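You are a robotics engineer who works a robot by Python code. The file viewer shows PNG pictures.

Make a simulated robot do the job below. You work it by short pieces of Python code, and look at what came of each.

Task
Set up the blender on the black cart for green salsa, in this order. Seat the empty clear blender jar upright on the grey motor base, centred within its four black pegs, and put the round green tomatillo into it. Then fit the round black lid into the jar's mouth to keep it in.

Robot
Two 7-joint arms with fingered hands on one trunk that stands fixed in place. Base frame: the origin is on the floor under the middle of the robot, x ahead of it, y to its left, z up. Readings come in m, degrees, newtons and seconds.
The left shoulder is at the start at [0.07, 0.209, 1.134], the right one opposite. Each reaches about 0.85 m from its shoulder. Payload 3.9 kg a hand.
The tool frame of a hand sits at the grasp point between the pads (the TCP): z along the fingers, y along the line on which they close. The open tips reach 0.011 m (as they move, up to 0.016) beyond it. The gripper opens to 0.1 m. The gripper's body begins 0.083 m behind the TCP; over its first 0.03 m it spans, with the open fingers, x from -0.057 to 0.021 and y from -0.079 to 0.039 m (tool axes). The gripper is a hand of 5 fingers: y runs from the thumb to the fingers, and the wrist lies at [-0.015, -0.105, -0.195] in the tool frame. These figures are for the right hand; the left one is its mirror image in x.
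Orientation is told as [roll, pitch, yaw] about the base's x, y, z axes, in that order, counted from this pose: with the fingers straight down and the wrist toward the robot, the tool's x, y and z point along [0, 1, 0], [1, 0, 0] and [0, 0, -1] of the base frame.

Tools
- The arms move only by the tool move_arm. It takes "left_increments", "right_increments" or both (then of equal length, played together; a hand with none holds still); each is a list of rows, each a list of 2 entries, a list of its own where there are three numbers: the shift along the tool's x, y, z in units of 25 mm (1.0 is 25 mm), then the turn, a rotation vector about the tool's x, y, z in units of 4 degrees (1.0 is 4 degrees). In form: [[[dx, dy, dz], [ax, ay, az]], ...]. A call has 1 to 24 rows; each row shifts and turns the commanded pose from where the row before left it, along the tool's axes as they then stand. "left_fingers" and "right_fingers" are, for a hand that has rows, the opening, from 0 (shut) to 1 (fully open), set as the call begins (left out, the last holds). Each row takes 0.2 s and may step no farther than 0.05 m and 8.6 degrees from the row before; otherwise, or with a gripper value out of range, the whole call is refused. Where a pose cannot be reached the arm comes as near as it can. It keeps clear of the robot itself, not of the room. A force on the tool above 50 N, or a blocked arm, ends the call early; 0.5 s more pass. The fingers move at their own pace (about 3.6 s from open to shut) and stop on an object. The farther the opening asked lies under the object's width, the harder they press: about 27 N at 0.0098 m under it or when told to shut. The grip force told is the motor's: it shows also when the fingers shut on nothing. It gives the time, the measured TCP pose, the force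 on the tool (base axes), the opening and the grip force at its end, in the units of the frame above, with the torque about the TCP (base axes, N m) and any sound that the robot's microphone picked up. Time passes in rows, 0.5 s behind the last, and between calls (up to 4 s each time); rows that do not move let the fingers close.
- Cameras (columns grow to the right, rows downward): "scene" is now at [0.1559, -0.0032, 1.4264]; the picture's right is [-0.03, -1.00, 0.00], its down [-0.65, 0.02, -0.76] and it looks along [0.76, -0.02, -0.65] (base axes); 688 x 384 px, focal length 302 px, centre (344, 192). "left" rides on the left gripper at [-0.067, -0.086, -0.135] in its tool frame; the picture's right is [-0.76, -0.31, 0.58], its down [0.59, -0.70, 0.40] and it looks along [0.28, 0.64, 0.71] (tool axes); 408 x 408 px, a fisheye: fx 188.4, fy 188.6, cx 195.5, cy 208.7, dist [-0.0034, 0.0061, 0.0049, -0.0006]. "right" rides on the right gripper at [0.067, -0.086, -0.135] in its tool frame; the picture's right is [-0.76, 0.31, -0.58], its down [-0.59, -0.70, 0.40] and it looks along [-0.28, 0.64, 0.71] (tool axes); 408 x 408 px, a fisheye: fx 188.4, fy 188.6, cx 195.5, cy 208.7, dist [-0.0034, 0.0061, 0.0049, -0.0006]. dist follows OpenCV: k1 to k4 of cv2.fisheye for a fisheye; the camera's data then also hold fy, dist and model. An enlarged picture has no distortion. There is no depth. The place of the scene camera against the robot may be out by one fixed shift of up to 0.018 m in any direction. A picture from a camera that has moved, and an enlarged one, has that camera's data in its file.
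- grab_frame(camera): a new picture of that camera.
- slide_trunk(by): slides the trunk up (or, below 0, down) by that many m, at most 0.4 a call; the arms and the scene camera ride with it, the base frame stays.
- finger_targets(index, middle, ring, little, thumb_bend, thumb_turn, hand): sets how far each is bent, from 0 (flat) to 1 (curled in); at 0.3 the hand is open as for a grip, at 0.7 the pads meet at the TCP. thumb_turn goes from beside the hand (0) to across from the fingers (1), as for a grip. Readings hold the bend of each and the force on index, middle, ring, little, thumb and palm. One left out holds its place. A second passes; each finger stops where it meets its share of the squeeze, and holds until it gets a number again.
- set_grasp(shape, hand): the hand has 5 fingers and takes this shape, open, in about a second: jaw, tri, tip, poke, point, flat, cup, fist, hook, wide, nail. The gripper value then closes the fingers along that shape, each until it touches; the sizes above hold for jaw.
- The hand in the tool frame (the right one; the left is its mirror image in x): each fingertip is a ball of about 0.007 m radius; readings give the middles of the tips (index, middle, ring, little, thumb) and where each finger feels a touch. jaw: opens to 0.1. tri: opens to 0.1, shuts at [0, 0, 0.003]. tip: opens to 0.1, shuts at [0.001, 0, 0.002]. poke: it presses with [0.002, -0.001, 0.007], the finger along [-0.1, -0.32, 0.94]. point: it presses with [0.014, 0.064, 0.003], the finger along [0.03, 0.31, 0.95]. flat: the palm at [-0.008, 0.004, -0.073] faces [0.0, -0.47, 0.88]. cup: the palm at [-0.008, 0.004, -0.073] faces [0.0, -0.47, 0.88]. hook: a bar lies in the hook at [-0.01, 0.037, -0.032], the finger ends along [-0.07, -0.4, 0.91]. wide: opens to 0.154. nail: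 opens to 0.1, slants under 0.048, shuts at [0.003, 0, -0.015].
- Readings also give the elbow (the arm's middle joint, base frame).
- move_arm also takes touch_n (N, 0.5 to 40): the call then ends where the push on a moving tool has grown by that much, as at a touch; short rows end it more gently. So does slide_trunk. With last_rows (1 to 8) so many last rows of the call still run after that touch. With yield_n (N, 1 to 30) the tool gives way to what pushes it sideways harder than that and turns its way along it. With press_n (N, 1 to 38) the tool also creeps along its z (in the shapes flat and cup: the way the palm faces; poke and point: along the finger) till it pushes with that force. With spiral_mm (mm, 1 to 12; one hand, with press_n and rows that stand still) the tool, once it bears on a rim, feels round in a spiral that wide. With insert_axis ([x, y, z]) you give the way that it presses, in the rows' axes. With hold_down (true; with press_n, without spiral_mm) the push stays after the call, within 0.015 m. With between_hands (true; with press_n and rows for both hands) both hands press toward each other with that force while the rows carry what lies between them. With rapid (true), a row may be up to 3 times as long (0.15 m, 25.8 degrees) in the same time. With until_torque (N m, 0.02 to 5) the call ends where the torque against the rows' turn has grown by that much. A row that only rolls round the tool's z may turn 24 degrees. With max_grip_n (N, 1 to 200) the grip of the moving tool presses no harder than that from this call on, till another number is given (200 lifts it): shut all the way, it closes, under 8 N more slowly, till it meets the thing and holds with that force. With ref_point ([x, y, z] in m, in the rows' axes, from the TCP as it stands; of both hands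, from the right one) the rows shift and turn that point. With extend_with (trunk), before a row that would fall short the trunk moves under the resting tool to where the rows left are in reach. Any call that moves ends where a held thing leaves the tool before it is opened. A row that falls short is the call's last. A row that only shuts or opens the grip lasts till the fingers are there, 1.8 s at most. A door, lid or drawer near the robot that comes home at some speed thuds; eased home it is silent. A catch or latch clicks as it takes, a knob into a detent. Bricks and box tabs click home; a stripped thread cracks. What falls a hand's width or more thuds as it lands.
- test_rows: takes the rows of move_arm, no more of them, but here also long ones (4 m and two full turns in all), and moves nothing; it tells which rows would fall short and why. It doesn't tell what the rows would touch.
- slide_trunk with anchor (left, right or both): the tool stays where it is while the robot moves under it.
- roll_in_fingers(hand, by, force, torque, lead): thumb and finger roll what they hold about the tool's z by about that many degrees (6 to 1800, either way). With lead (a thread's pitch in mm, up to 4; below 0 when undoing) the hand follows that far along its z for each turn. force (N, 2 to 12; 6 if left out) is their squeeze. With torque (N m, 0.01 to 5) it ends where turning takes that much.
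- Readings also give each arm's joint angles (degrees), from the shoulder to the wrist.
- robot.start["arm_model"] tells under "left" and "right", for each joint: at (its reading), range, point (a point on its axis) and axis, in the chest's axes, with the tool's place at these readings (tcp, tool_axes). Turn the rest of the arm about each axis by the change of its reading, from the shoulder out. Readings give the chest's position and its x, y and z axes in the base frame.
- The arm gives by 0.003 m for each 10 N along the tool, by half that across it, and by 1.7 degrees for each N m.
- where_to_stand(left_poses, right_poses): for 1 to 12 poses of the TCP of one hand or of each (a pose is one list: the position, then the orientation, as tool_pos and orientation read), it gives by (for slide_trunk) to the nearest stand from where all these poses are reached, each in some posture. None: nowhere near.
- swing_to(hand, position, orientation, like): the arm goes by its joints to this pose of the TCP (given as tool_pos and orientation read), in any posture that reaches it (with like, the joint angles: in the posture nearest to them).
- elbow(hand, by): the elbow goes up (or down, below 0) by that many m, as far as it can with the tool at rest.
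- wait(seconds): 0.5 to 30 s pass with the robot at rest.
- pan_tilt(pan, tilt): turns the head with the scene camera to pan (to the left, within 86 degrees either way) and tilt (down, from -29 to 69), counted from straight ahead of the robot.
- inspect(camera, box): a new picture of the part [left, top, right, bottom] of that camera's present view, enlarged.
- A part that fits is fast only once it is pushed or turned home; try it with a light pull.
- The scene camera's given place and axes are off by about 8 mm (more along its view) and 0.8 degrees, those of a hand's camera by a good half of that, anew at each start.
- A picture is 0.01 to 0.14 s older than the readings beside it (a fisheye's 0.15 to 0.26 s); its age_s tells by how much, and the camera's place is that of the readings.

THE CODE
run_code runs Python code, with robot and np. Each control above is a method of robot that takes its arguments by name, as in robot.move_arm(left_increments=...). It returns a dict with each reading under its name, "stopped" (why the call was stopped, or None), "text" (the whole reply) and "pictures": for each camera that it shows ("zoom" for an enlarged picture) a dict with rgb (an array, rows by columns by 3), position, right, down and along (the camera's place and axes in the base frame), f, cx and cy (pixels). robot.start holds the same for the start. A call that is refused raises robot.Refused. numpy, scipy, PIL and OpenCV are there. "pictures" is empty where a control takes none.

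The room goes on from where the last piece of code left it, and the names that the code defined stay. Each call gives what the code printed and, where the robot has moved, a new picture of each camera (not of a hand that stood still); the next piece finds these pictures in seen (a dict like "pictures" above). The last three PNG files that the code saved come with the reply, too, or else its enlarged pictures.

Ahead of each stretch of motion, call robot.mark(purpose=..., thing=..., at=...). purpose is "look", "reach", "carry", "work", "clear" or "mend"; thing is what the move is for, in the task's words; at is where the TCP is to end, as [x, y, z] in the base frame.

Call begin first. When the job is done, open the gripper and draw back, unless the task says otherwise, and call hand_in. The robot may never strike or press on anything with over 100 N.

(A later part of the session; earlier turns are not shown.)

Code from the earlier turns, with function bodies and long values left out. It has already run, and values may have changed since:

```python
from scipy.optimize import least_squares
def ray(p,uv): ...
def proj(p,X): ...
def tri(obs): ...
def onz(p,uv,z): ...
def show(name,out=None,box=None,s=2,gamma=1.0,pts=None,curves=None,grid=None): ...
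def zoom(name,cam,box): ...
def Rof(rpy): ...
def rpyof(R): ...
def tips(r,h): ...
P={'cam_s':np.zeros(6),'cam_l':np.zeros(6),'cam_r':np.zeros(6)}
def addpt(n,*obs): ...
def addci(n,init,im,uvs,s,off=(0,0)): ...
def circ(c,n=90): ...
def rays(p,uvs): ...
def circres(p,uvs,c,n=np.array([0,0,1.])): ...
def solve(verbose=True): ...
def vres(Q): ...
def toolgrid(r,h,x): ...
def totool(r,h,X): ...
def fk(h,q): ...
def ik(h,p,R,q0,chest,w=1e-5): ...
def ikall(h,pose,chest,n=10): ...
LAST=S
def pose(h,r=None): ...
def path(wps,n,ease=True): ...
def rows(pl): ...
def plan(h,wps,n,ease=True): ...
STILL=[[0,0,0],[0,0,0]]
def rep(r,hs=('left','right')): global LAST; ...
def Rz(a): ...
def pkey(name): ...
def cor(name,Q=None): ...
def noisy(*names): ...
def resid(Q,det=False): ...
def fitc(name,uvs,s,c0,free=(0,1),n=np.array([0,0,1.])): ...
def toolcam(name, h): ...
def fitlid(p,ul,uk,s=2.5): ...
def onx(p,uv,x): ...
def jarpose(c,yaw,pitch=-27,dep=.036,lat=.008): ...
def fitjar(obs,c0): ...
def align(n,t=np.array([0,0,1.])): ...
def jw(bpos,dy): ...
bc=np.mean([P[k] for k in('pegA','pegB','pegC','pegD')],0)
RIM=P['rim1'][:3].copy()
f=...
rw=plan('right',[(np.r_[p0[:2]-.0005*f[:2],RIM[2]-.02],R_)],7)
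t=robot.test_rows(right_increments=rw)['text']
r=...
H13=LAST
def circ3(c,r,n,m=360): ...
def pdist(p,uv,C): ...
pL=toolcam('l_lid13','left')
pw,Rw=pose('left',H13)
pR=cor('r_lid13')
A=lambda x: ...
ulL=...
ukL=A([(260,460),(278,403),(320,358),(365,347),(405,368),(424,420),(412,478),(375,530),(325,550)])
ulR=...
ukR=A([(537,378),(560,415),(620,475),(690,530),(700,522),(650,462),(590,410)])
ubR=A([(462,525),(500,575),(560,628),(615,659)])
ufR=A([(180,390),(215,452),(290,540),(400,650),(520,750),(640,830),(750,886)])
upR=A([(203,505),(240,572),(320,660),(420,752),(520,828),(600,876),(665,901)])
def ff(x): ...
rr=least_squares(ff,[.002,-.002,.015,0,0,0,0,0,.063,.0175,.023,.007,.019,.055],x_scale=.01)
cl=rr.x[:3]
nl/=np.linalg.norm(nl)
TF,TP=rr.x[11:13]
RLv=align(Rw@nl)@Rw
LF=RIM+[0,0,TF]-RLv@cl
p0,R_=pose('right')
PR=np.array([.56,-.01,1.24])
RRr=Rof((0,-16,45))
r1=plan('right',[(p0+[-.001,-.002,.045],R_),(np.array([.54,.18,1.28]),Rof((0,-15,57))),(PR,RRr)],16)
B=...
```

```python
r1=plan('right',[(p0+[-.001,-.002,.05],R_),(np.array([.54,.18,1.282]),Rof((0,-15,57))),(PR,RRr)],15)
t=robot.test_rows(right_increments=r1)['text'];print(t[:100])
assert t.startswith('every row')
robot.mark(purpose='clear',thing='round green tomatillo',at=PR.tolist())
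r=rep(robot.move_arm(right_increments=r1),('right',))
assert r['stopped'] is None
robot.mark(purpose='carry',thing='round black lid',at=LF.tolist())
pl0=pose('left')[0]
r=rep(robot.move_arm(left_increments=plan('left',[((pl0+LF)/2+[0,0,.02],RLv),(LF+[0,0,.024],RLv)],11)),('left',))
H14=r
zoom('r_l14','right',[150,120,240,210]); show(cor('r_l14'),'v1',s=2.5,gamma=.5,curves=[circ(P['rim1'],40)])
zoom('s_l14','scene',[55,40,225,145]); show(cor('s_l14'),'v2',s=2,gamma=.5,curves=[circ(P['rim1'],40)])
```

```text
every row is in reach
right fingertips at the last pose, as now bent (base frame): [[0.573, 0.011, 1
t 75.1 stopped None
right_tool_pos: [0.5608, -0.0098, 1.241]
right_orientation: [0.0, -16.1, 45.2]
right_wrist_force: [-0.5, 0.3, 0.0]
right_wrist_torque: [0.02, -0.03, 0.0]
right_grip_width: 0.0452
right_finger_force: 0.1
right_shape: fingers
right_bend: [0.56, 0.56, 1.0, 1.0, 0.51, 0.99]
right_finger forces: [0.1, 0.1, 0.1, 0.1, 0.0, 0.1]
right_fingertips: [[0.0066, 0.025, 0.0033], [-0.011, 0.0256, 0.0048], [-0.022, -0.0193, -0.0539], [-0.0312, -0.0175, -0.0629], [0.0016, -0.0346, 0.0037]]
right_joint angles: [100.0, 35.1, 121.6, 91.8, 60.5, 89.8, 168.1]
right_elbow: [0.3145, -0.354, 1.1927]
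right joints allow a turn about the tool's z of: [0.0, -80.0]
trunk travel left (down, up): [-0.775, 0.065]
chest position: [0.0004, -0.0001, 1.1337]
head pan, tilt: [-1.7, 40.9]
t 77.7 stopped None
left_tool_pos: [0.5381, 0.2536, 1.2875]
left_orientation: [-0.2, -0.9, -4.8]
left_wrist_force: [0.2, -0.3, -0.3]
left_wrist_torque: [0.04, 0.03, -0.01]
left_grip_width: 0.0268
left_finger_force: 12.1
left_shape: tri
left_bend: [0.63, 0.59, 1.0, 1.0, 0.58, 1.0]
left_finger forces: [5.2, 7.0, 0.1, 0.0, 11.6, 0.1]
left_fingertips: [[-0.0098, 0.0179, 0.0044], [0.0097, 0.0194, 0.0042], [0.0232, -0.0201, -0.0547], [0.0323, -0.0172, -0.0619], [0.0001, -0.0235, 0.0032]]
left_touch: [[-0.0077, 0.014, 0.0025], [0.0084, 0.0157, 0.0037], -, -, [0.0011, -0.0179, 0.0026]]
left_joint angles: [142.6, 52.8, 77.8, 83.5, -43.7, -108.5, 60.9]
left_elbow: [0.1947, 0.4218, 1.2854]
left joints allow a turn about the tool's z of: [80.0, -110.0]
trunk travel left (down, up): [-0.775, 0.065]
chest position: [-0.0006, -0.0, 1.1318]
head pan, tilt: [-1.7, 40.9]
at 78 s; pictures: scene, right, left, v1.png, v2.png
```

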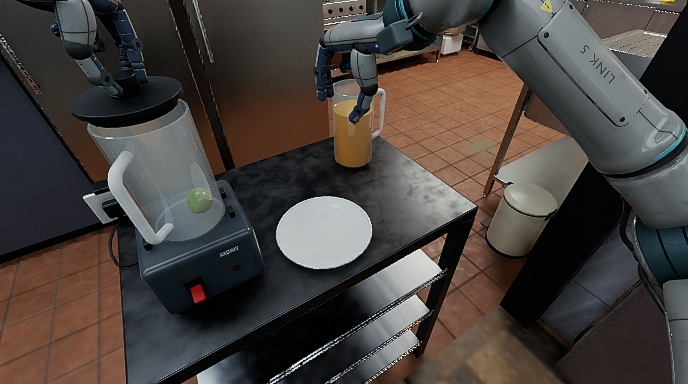

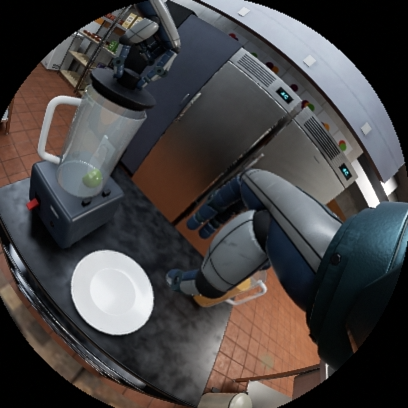

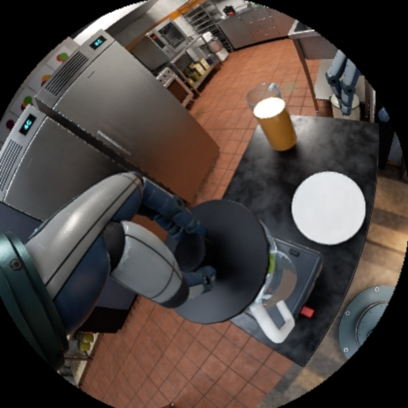

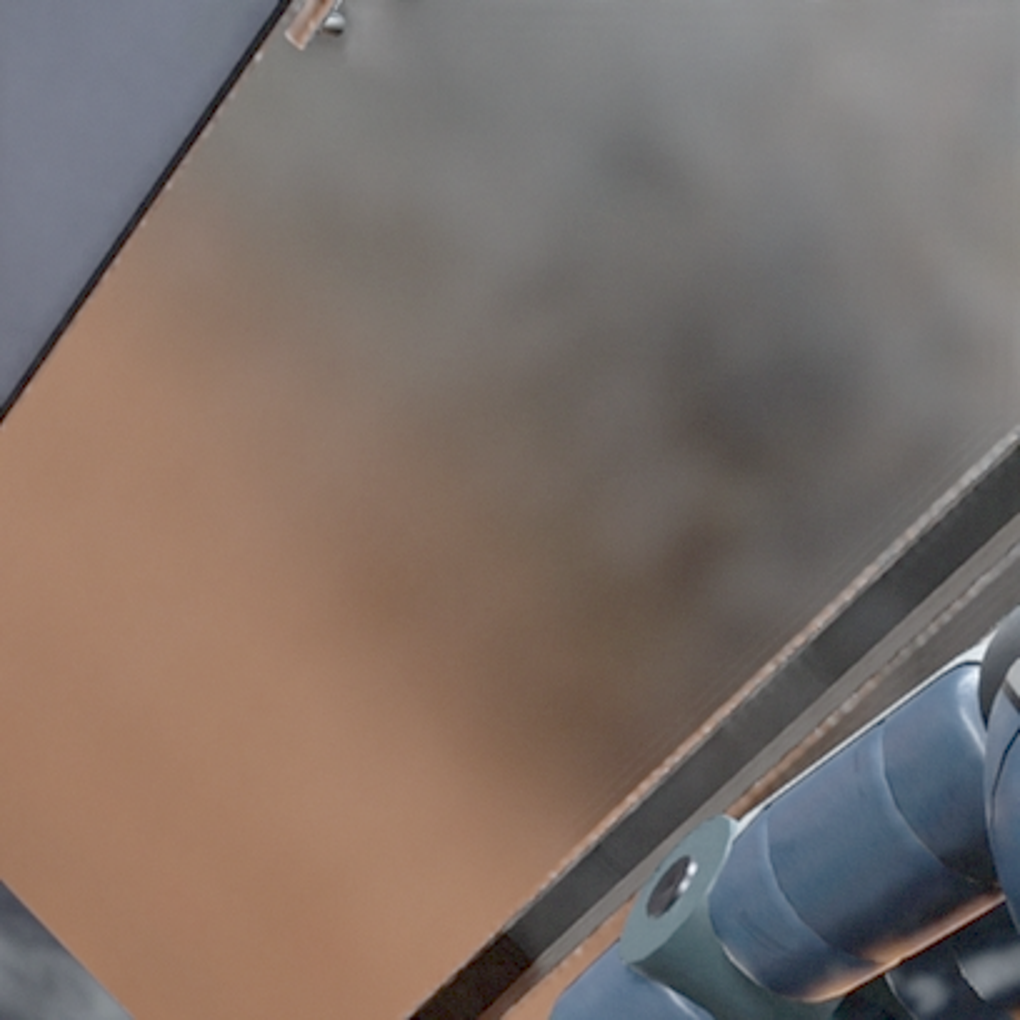

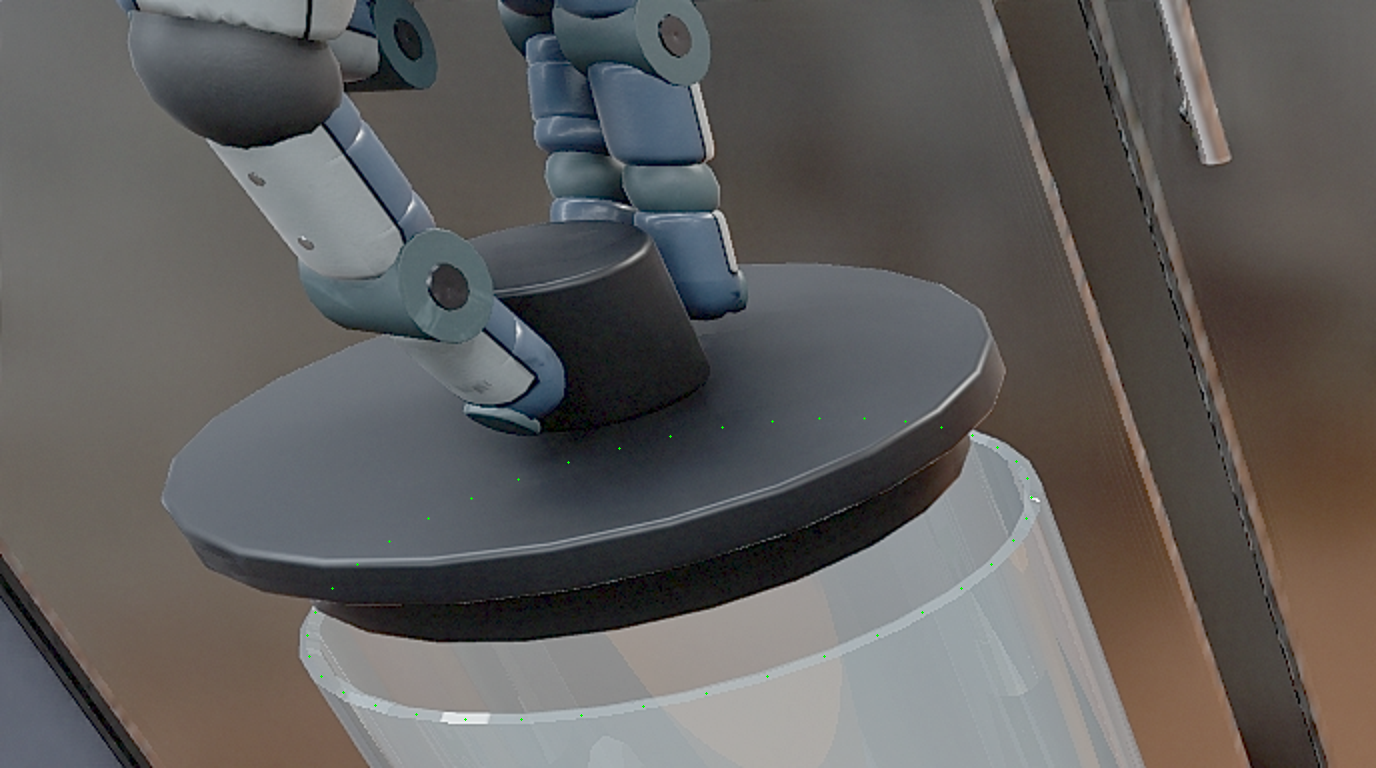

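```python
hz=H14['left_tool_pos'][2]-LF[2]
cv=[circ(P['rim1'],40),circ(np.r_[RIM+[0,0,hz+TF],.0627],40),circ(np.r_[RIM+[0,0,hz+TF-TP],.053],40)]
zoom('r_l14','right',[82,58,162,128]); show(cor('r_l14'),'v1',s=2.5,gamma=.5,curves=cv)
show(cor('s_l14'),'v2',s=2,gamma=.5,curves=cv)
```

```text
at 78 s; pictures: v1.png, v2.png
```

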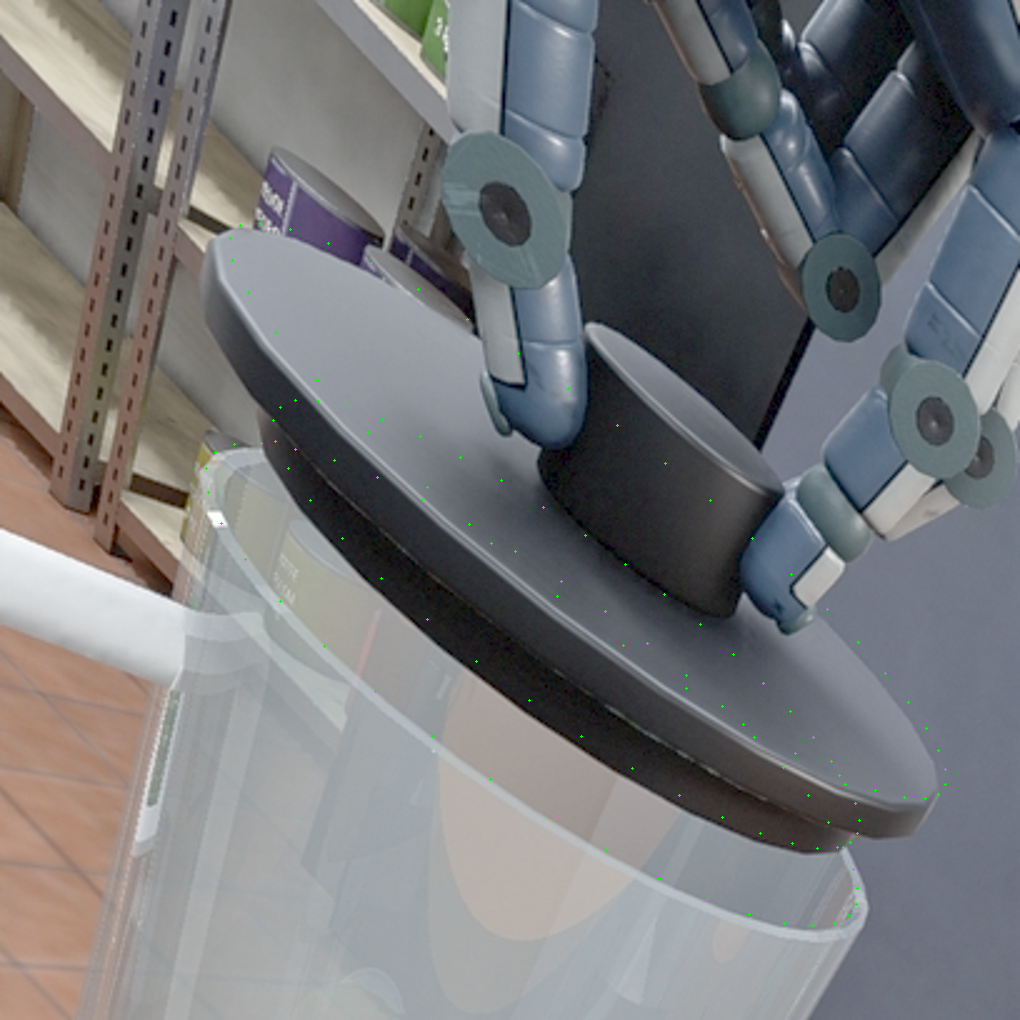

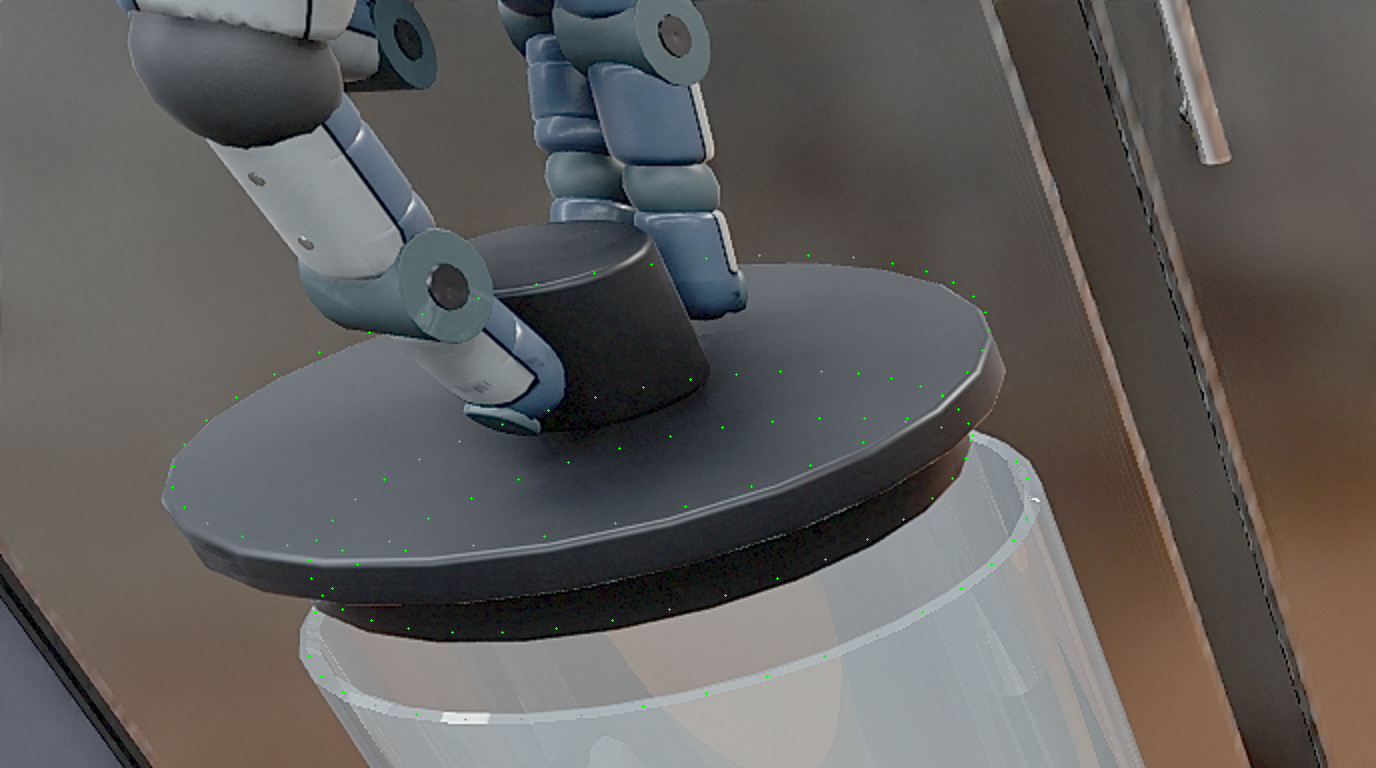

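```python
p0,R_=pose('left')
dxy=np.array([.0013,.0003,0])
r=rep(robot.move_arm(left_increments=plan('left',[(p0+dxy+[0,0,-.008],R_),(p0+dxy+[0,0,-.02],R_)],5,ease=False)+rows([(p0+[0,0,-.002*i],R_) for i in range(6)]),touch_n=4),('left',))
cv=[circ(np.r_[RIM+[0,0,TF],.0627],40)]
zoom('r_l15','right',[78,66,158,136]); show(cor('r_l15'),'v1',s=2.5,gamma=.5,curves=cv)
zoom('s_l15','scene',[55,55,225,160]); show(cor('s_l15'),'v2',s=2,gamma=.5,curves=cv)
```

```text
t 80.1 stopped stopped in row 9 (left hand): the force on the tool changed by as much as was asked; the commanded pose now lies on the row's line, as far along as the tool got
left_tool_pos: [0.5389, 0.2556, 1.2646]
left_orientation: [-0.2, -0.9, -4.8]
left_wrist_force: [-0.4, 0.4, -0.1]
left_wrist_torque: [0.01, 0.0, -0.01]
left_grip_width: 0.0267
left_finger_force: 12.1
left_shape: tri
left_bend: [0.63, 0.59, 1.0, 1.0, 0.58, 1.0]
left_finger forces: [5.3, 7.4, 0.1, 0.1, 12.0, 0.0]
left_fingertips: [[-0.0098, 0.0179, 0.0044], [0.0097, 0.0194, 0.0042], [0.0232, -0.0201, -0.0547], [0.0323, -0.0172, -0.0619], [0.0001, -0.0235, 0.0032]]
left_touch: [[-0.007, 0.0142, 0.0031], [0.0076, 0.0164, 0.0038], -, -, [0.001, -0.0184, 0.0031]]
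left_joint angles: [141.8, 55.5, 76.6, 87.9, -46.2, -105.2, 60.8]
left_elbow: [0.1911, 0.4278, 1.2744]
left joints allow a turn about the tool's z of: [90.0, -110.0]
trunk travel left (down, up): [-0.774, 0.066]
chest position: [-0.0007, -0.0001, 1.1318]
head pan, tilt: [-1.7, 40.9]
stopped in row 9 (left hand): the force on the tool changed by as much as was asked; the commanded pose now lies on the row's line, as far along as the tool got
at 80 s; pictures: scene, left, v1.png, v2.png
```

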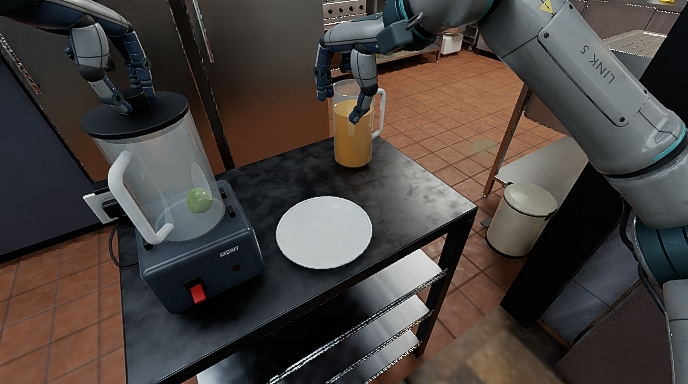

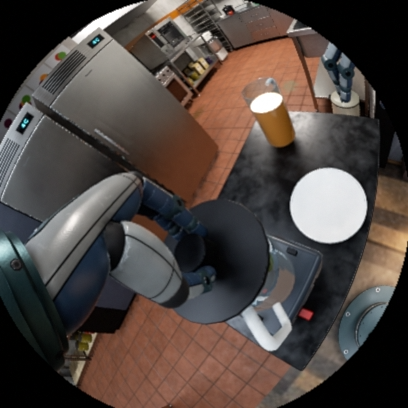

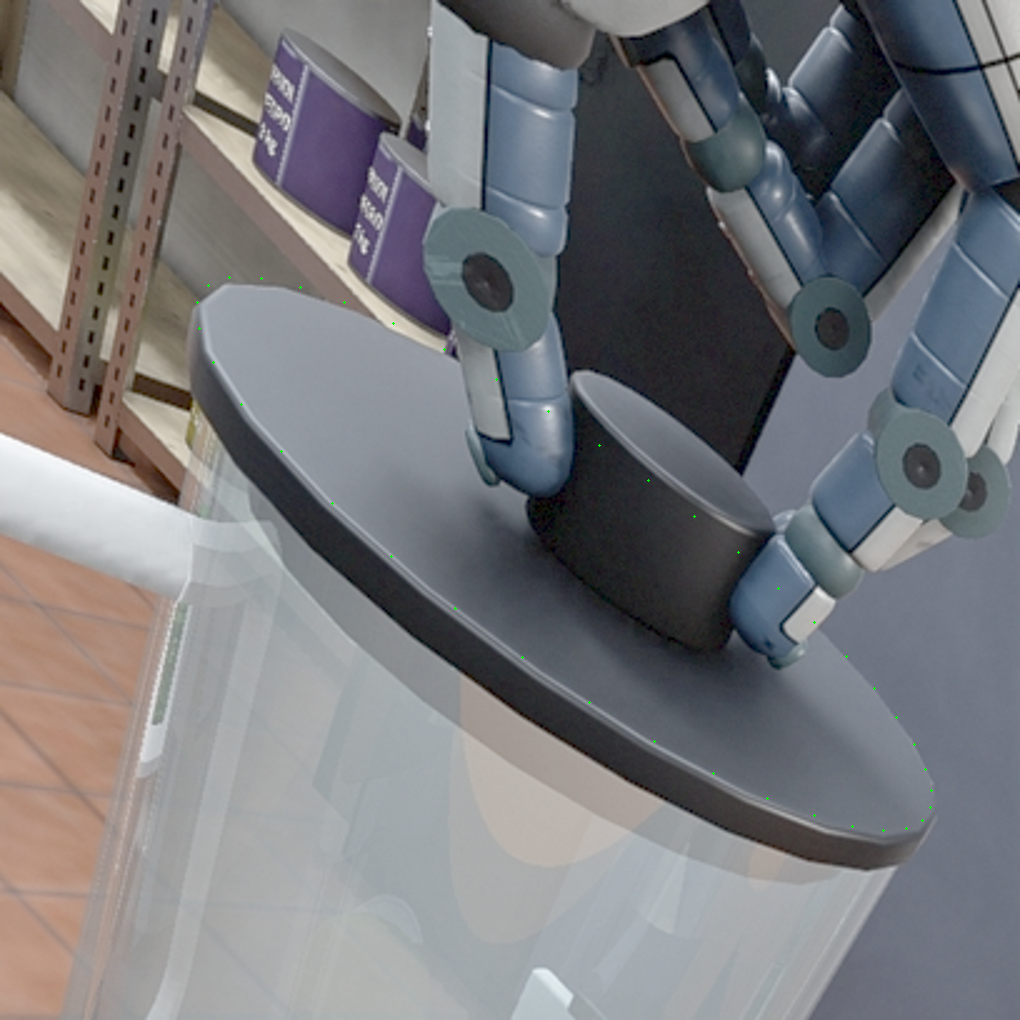

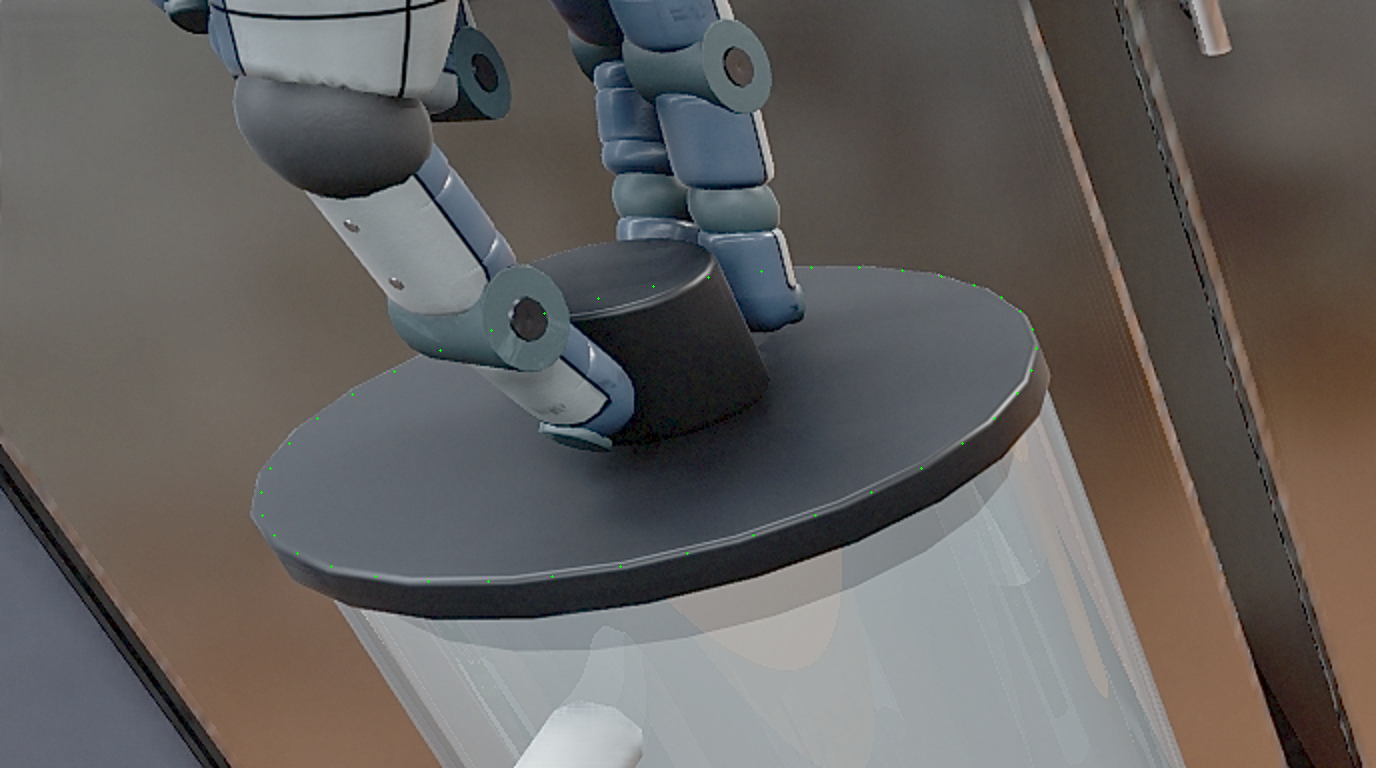

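```python
robot.mark(purpose='work',thing='round black lid',at=LF.tolist())
r=rep(robot.move_arm(left_increments=[STILL]*7,press_n=15,max_grip_n=16),('left',))
zoom('r_l16','right',[78,66,158,136]); show(cor('r_l16'),'v1',s=2.5,gamma=.5,curves=cv)
zoom('s_l16','scene',[55,55,225,160]); show(cor('s_l16'),'v2',s=2,gamma=.5,curves=cv)
```

```text
t 81.7 stopped None
left_tool_pos: [0.5376, 0.2546, 1.2634]
left_orientation: [-0.3, -1.4, -4.6]
left_wrist_force: [2.5, 0.2, 13.8]
left_mean force: [2.02, -0.42, 11.37]
left_wrist_torque: [0.04, -0.05, 0.02]
left_grip_width: 0.0267
left_finger_force: 16.1
left_shape: tri
left_bend: [0.62, 0.59, 1.0, 1.0, 0.58, 1.0]
left_finger forces: [8.4, 12.0, 0.0, 0.0, 16.9, 0.1]
left_fingertips: [[-0.0098, 0.0179, 0.0044], [0.0085, 0.0217, 0.0037], [0.0232, -0.0201, -0.0547], [0.0323, -0.0172, -0.0619], [0.0013, -0.0228, 0.0023]]
left_touch: [[-0.0068, 0.0141, 0.0048], [0.0085, 0.0169, 0.0041], -, -, [0.0008, -0.0166, 0.0024]]
left_joint angles: [141.8, 56.2, 76.5, 88.9, -47.0, -104.3, 60.8]
left_elbow: [0.1874, 0.4346, 1.2744]
left joints allow a turn about the tool's z of: [90.0, -120.0]
trunk travel left (down, up): [-0.774, 0.066]
chest position: [-0.0011, -0.0001, 1.1326]
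head pan, tilt: [-1.7, 40.9]
at 82 s; pictures: scene, v1.png, v2.png
```

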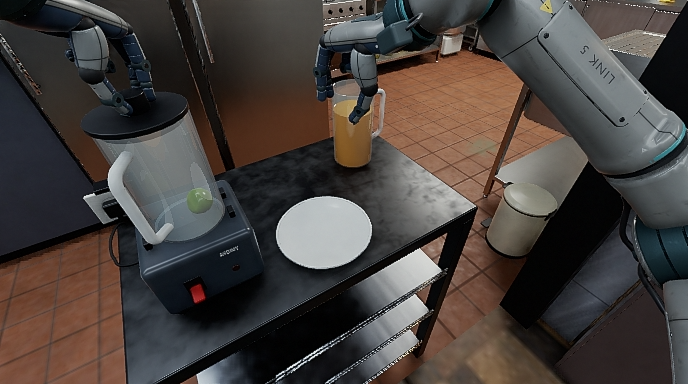

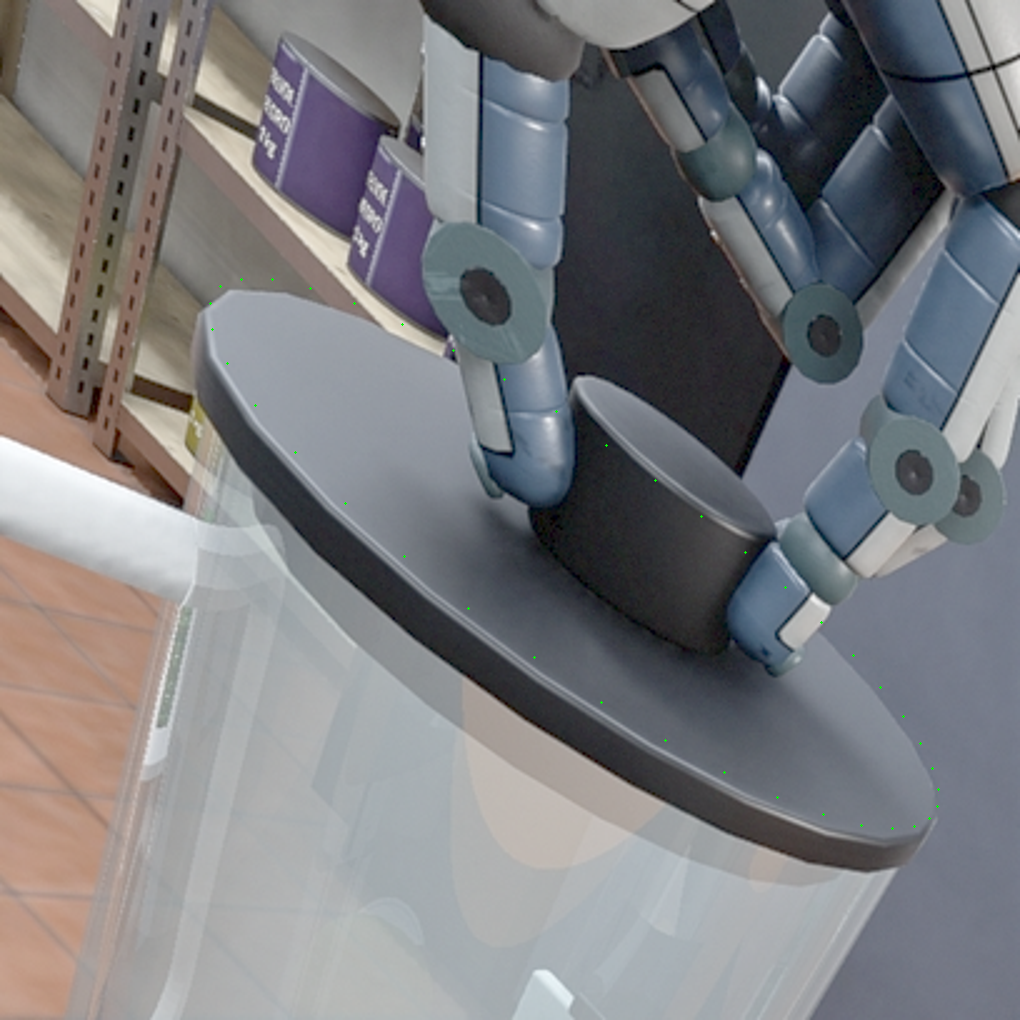

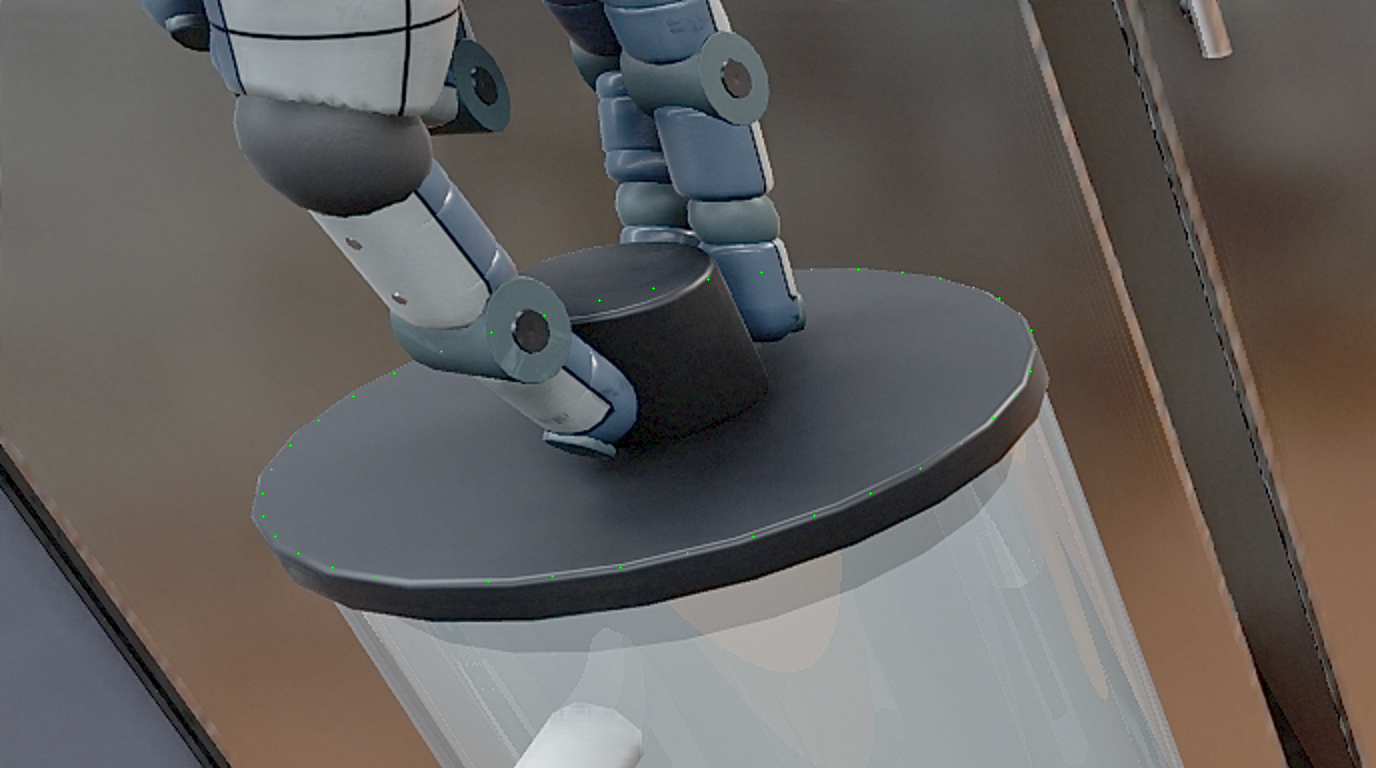

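```python
END=np.array([.47,.40,1.34])
robot.mark(purpose='clear',thing='round black lid',at=END.tolist())
r=rep(robot.move_arm(left_increments=[[[0,0,-.10],[0,0,0]],[[0,0,-.05],[0,0,0]]]+[STILL]*4,left_fingers=0.6),('left',))
if max(r['left_finger forces'])<0.5 and r['left_grip_width']>0.042:
    p0,R_=pose('left')
    lw=plan('left',[(p0+[0,.002,.04],R_),(END,R_)],12)
    print(robot.test_rows(left_increments=lw)['text'][:100])
    r=rep(robot.move_arm(left_increments=lw,left_fingers=1.0),('left',))
zoom('s_end','scene',[40,70,330,325]); show(cor('s_end'),'v1',box=(120,0,570,384),s=3,gamma=.7,pts=[P[k] for k in('pegA','pegB','pegC','pegD')],curves=[circ(P['bot1'],40)]+cv)
zoom('r_end','right',[60,70,160,215]); show(cor('r_end'),'v2',s=2.5,gamma=.6)
```

```text
t 83.3 stopped None
left_tool_pos: [0.5396, 0.2546, 1.2602]
left_orientation: [-0.3, -0.7, -4.8]
left_wrist_force: [-1.1, 0.2, 4.9]
left_mean force: [0.58, -0.03, 3.4]
left_wrist_torque: [0.0, 0.2, -0.03]
left_grip_width: 0.0661
left_finger_force: 0.1
left_shape: tri
left_bend: [0.46, 0.46, 0.94, 0.96, 0.41, 0.99]
left_finger forces: [0.1, 0.1, 0.0, 0.0, 4.4, 0.1]
left_fingertips: [[-0.0092, 0.0375, 0.0042], [0.0077, 0.0374, 0.0032], [0.0228, -0.0167, -0.0411], [0.0321, -0.0156, -0.0492], [0.0007, -0.0445, 0.0027]]
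left_touch: [-, -, -, -, [-0.0041, -0.0466, 0.0121]]
left_joint angles: [141.9, 55.8, 76.0, 88.5, -46.3, -104.7, 60.8]
left_elbow: [0.1912, 0.4287, 1.2749]
left joints allow a turn about the tool's z of: [90.0, -120.0]
trunk travel left (down, up): [-0.774, 0.066]
chest position: [0.0003, -0.0002, 1.1322]
head pan, tilt: [-1.7, 40.9]
at 83 s; pictures: scene, left, v1.png, v2.png
```

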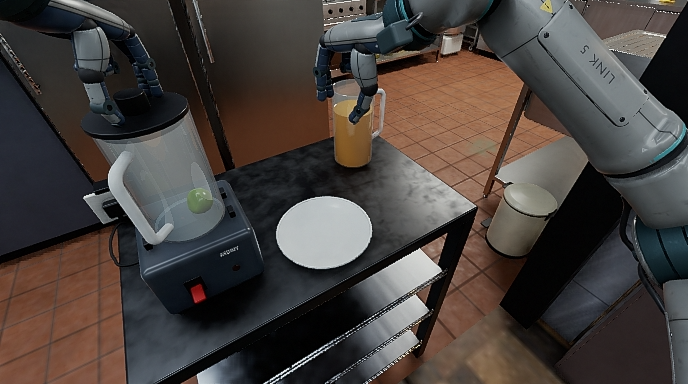

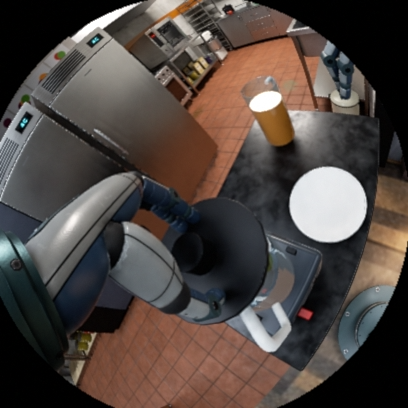

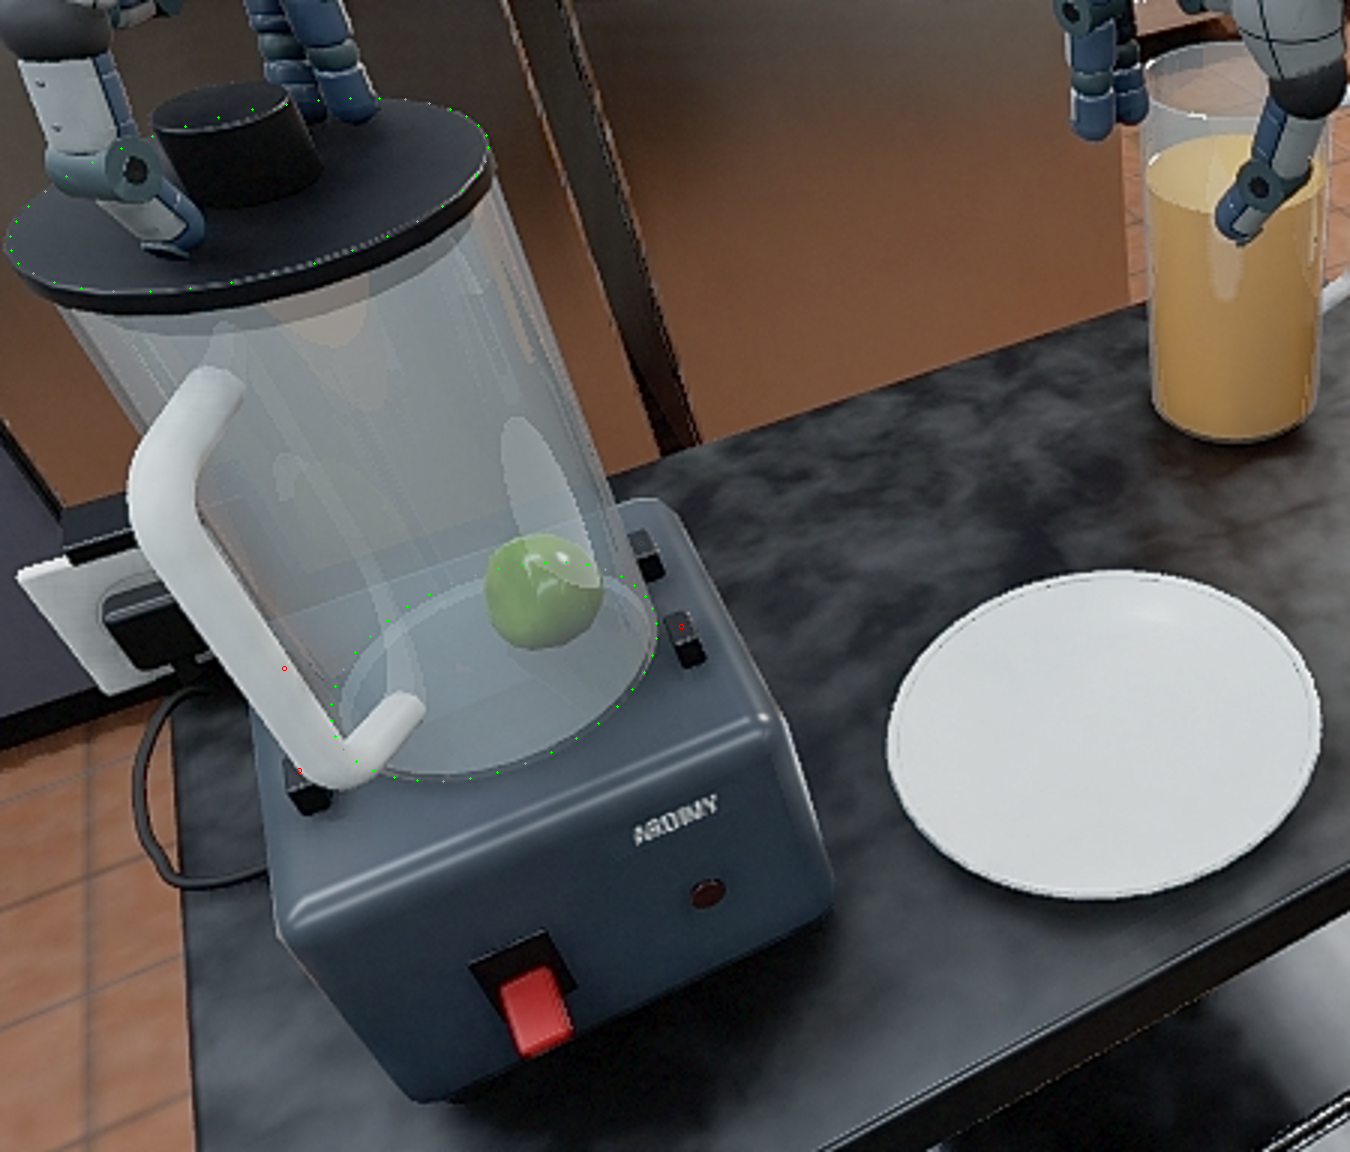

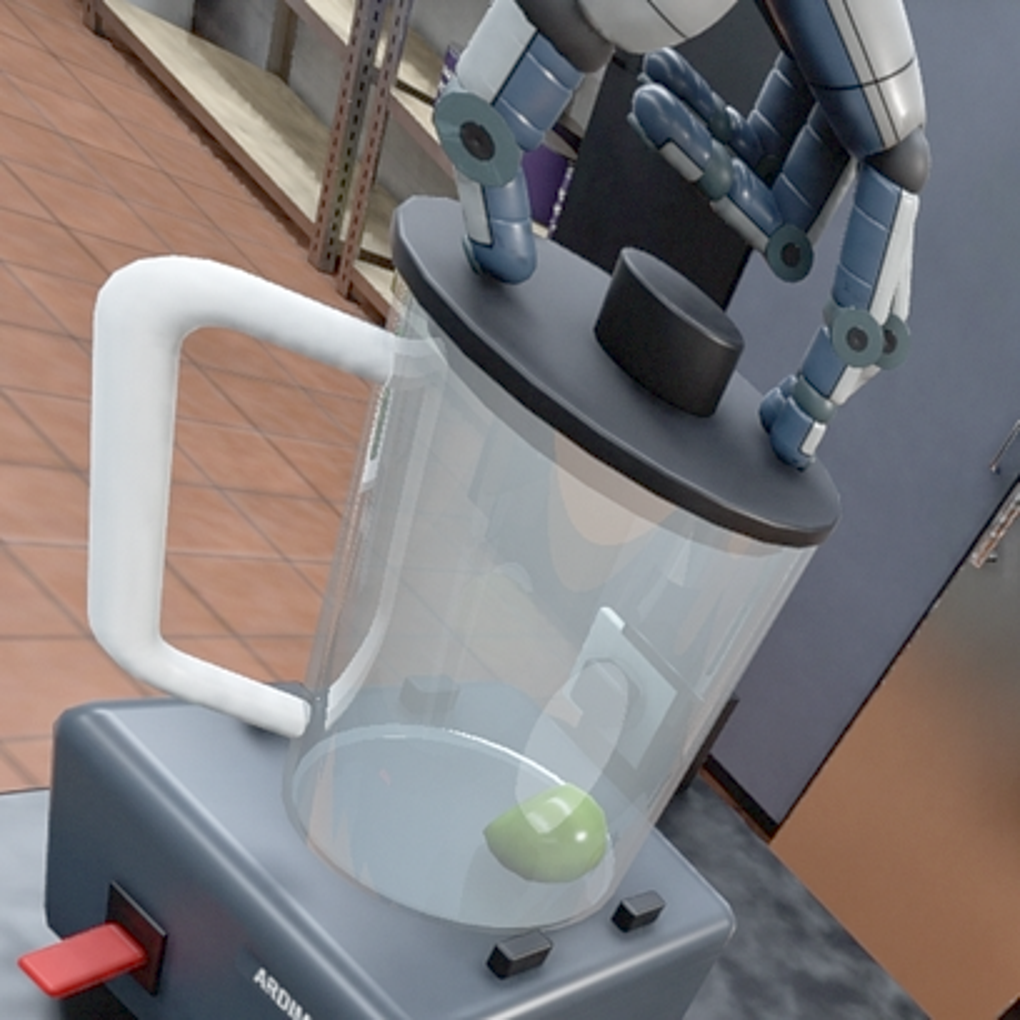

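```python
p0,R_=pose('left')
lw=plan('left',[(p0+[0,.001,.045],R_),(END,R_)],12)
print(robot.test_rows(left_increments=lw)['text'][:100])
r=rep(robot.move_arm(left_increments=lw))
zoom('s_end','scene',[40,70,330,325]); show(cor('s_end'),'v1',box=(110,0,560,384),s=3,gamma=.7,pts=[P[k] for k in('pegA','pegB','pegC','pegD')],curves=[circ(np.r_[bc[:2],P['bot1'][2:]],40)]+cv)
zoom('r_end','right',[60,70,160,215]); show(cor('r_end'),'v2',s=2.5,gamma=.6)
zoom('l_end','left',[225,110,345,235]); show(cor('l_end'),'v3',s=2.5,gamma=.6)
```

```text
every row is in reach
left fingertips at the last pose, as now bent (base frame): [[0.507, 0.388, 1.
t 86.3 stopped None
left_tool_pos: [0.4705, 0.4011, 1.3381]
left_orientation: [-0.3, -0.9, -4.8]
left_wrist_force: [0.2, -0.1, -0.2]
left_wrist_torque: [-0.05, -0.04, -0.02]
left_grip_width: 0.0609
left_finger_force: 0.0
left_shape: tri
left_bend: [0.46, 0.46, 0.94, 0.96, 0.45, 1.0]
left_finger forces: [0.0, 0.1, 0.0, 0.0, 0.0, 0.0]
left_fingertips: [[-0.0092, 0.0375, 0.0042], [0.0077, 0.0374, 0.0032], [0.024, -0.0176, -0.0406], [0.0321, -0.0156, -0.0492], [-0.0012, -0.0381, 0.0025]]
left_joint angles: [152.3, 62.5, 77.3, 72.3, -33.9, -126.9, 51.5]
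left_elbow: [0.1479, 0.4477, 1.2708]
right_tool_pos: [0.5595, -0.0082, 1.2395]
right_orientation: [-0.1, -16.0, 45.3]
right_wrist_force: [-0.1, -0.4, 0.9]
right_wrist_torque: [0.01, -0.03, 0.01]
right_grip_width: 0.0452
right_finger_force: 0.0
right_shape: fingers
right_bend: [0.56, 0.56, 1.0, 1.0, 0.51, 0.99]
right_finger forces: [0.0, 0.0, 0.0, 0.1, 0.0, 0.0]
right_fingertips: [[0.0066, 0.025, 0.0033], [-0.011, 0.0256, 0.0048], [-0.022, -0.0193, -0.0539], [-0.0312, -0.0175, -0.0629], [0.0016, -0.0346, 0.0037]]
right_joint angles: [100.1, 35.1, 121.6, 91.7, 60.5, 89.9, 168.0]
right_elbow: [0.3145, -0.354, 1.1927]
left joints allow a turn about the tool's z of: [50.0, -120.0]
trunk travel left (down, up): [-0.774, 0.066]
chest position: [0.0006, 0.0001, 1.1322]
head pan, tilt: [-1.7, 40.9]
at 86 s; pictures: scene, left, v1.png, v2.png, v3.png
```

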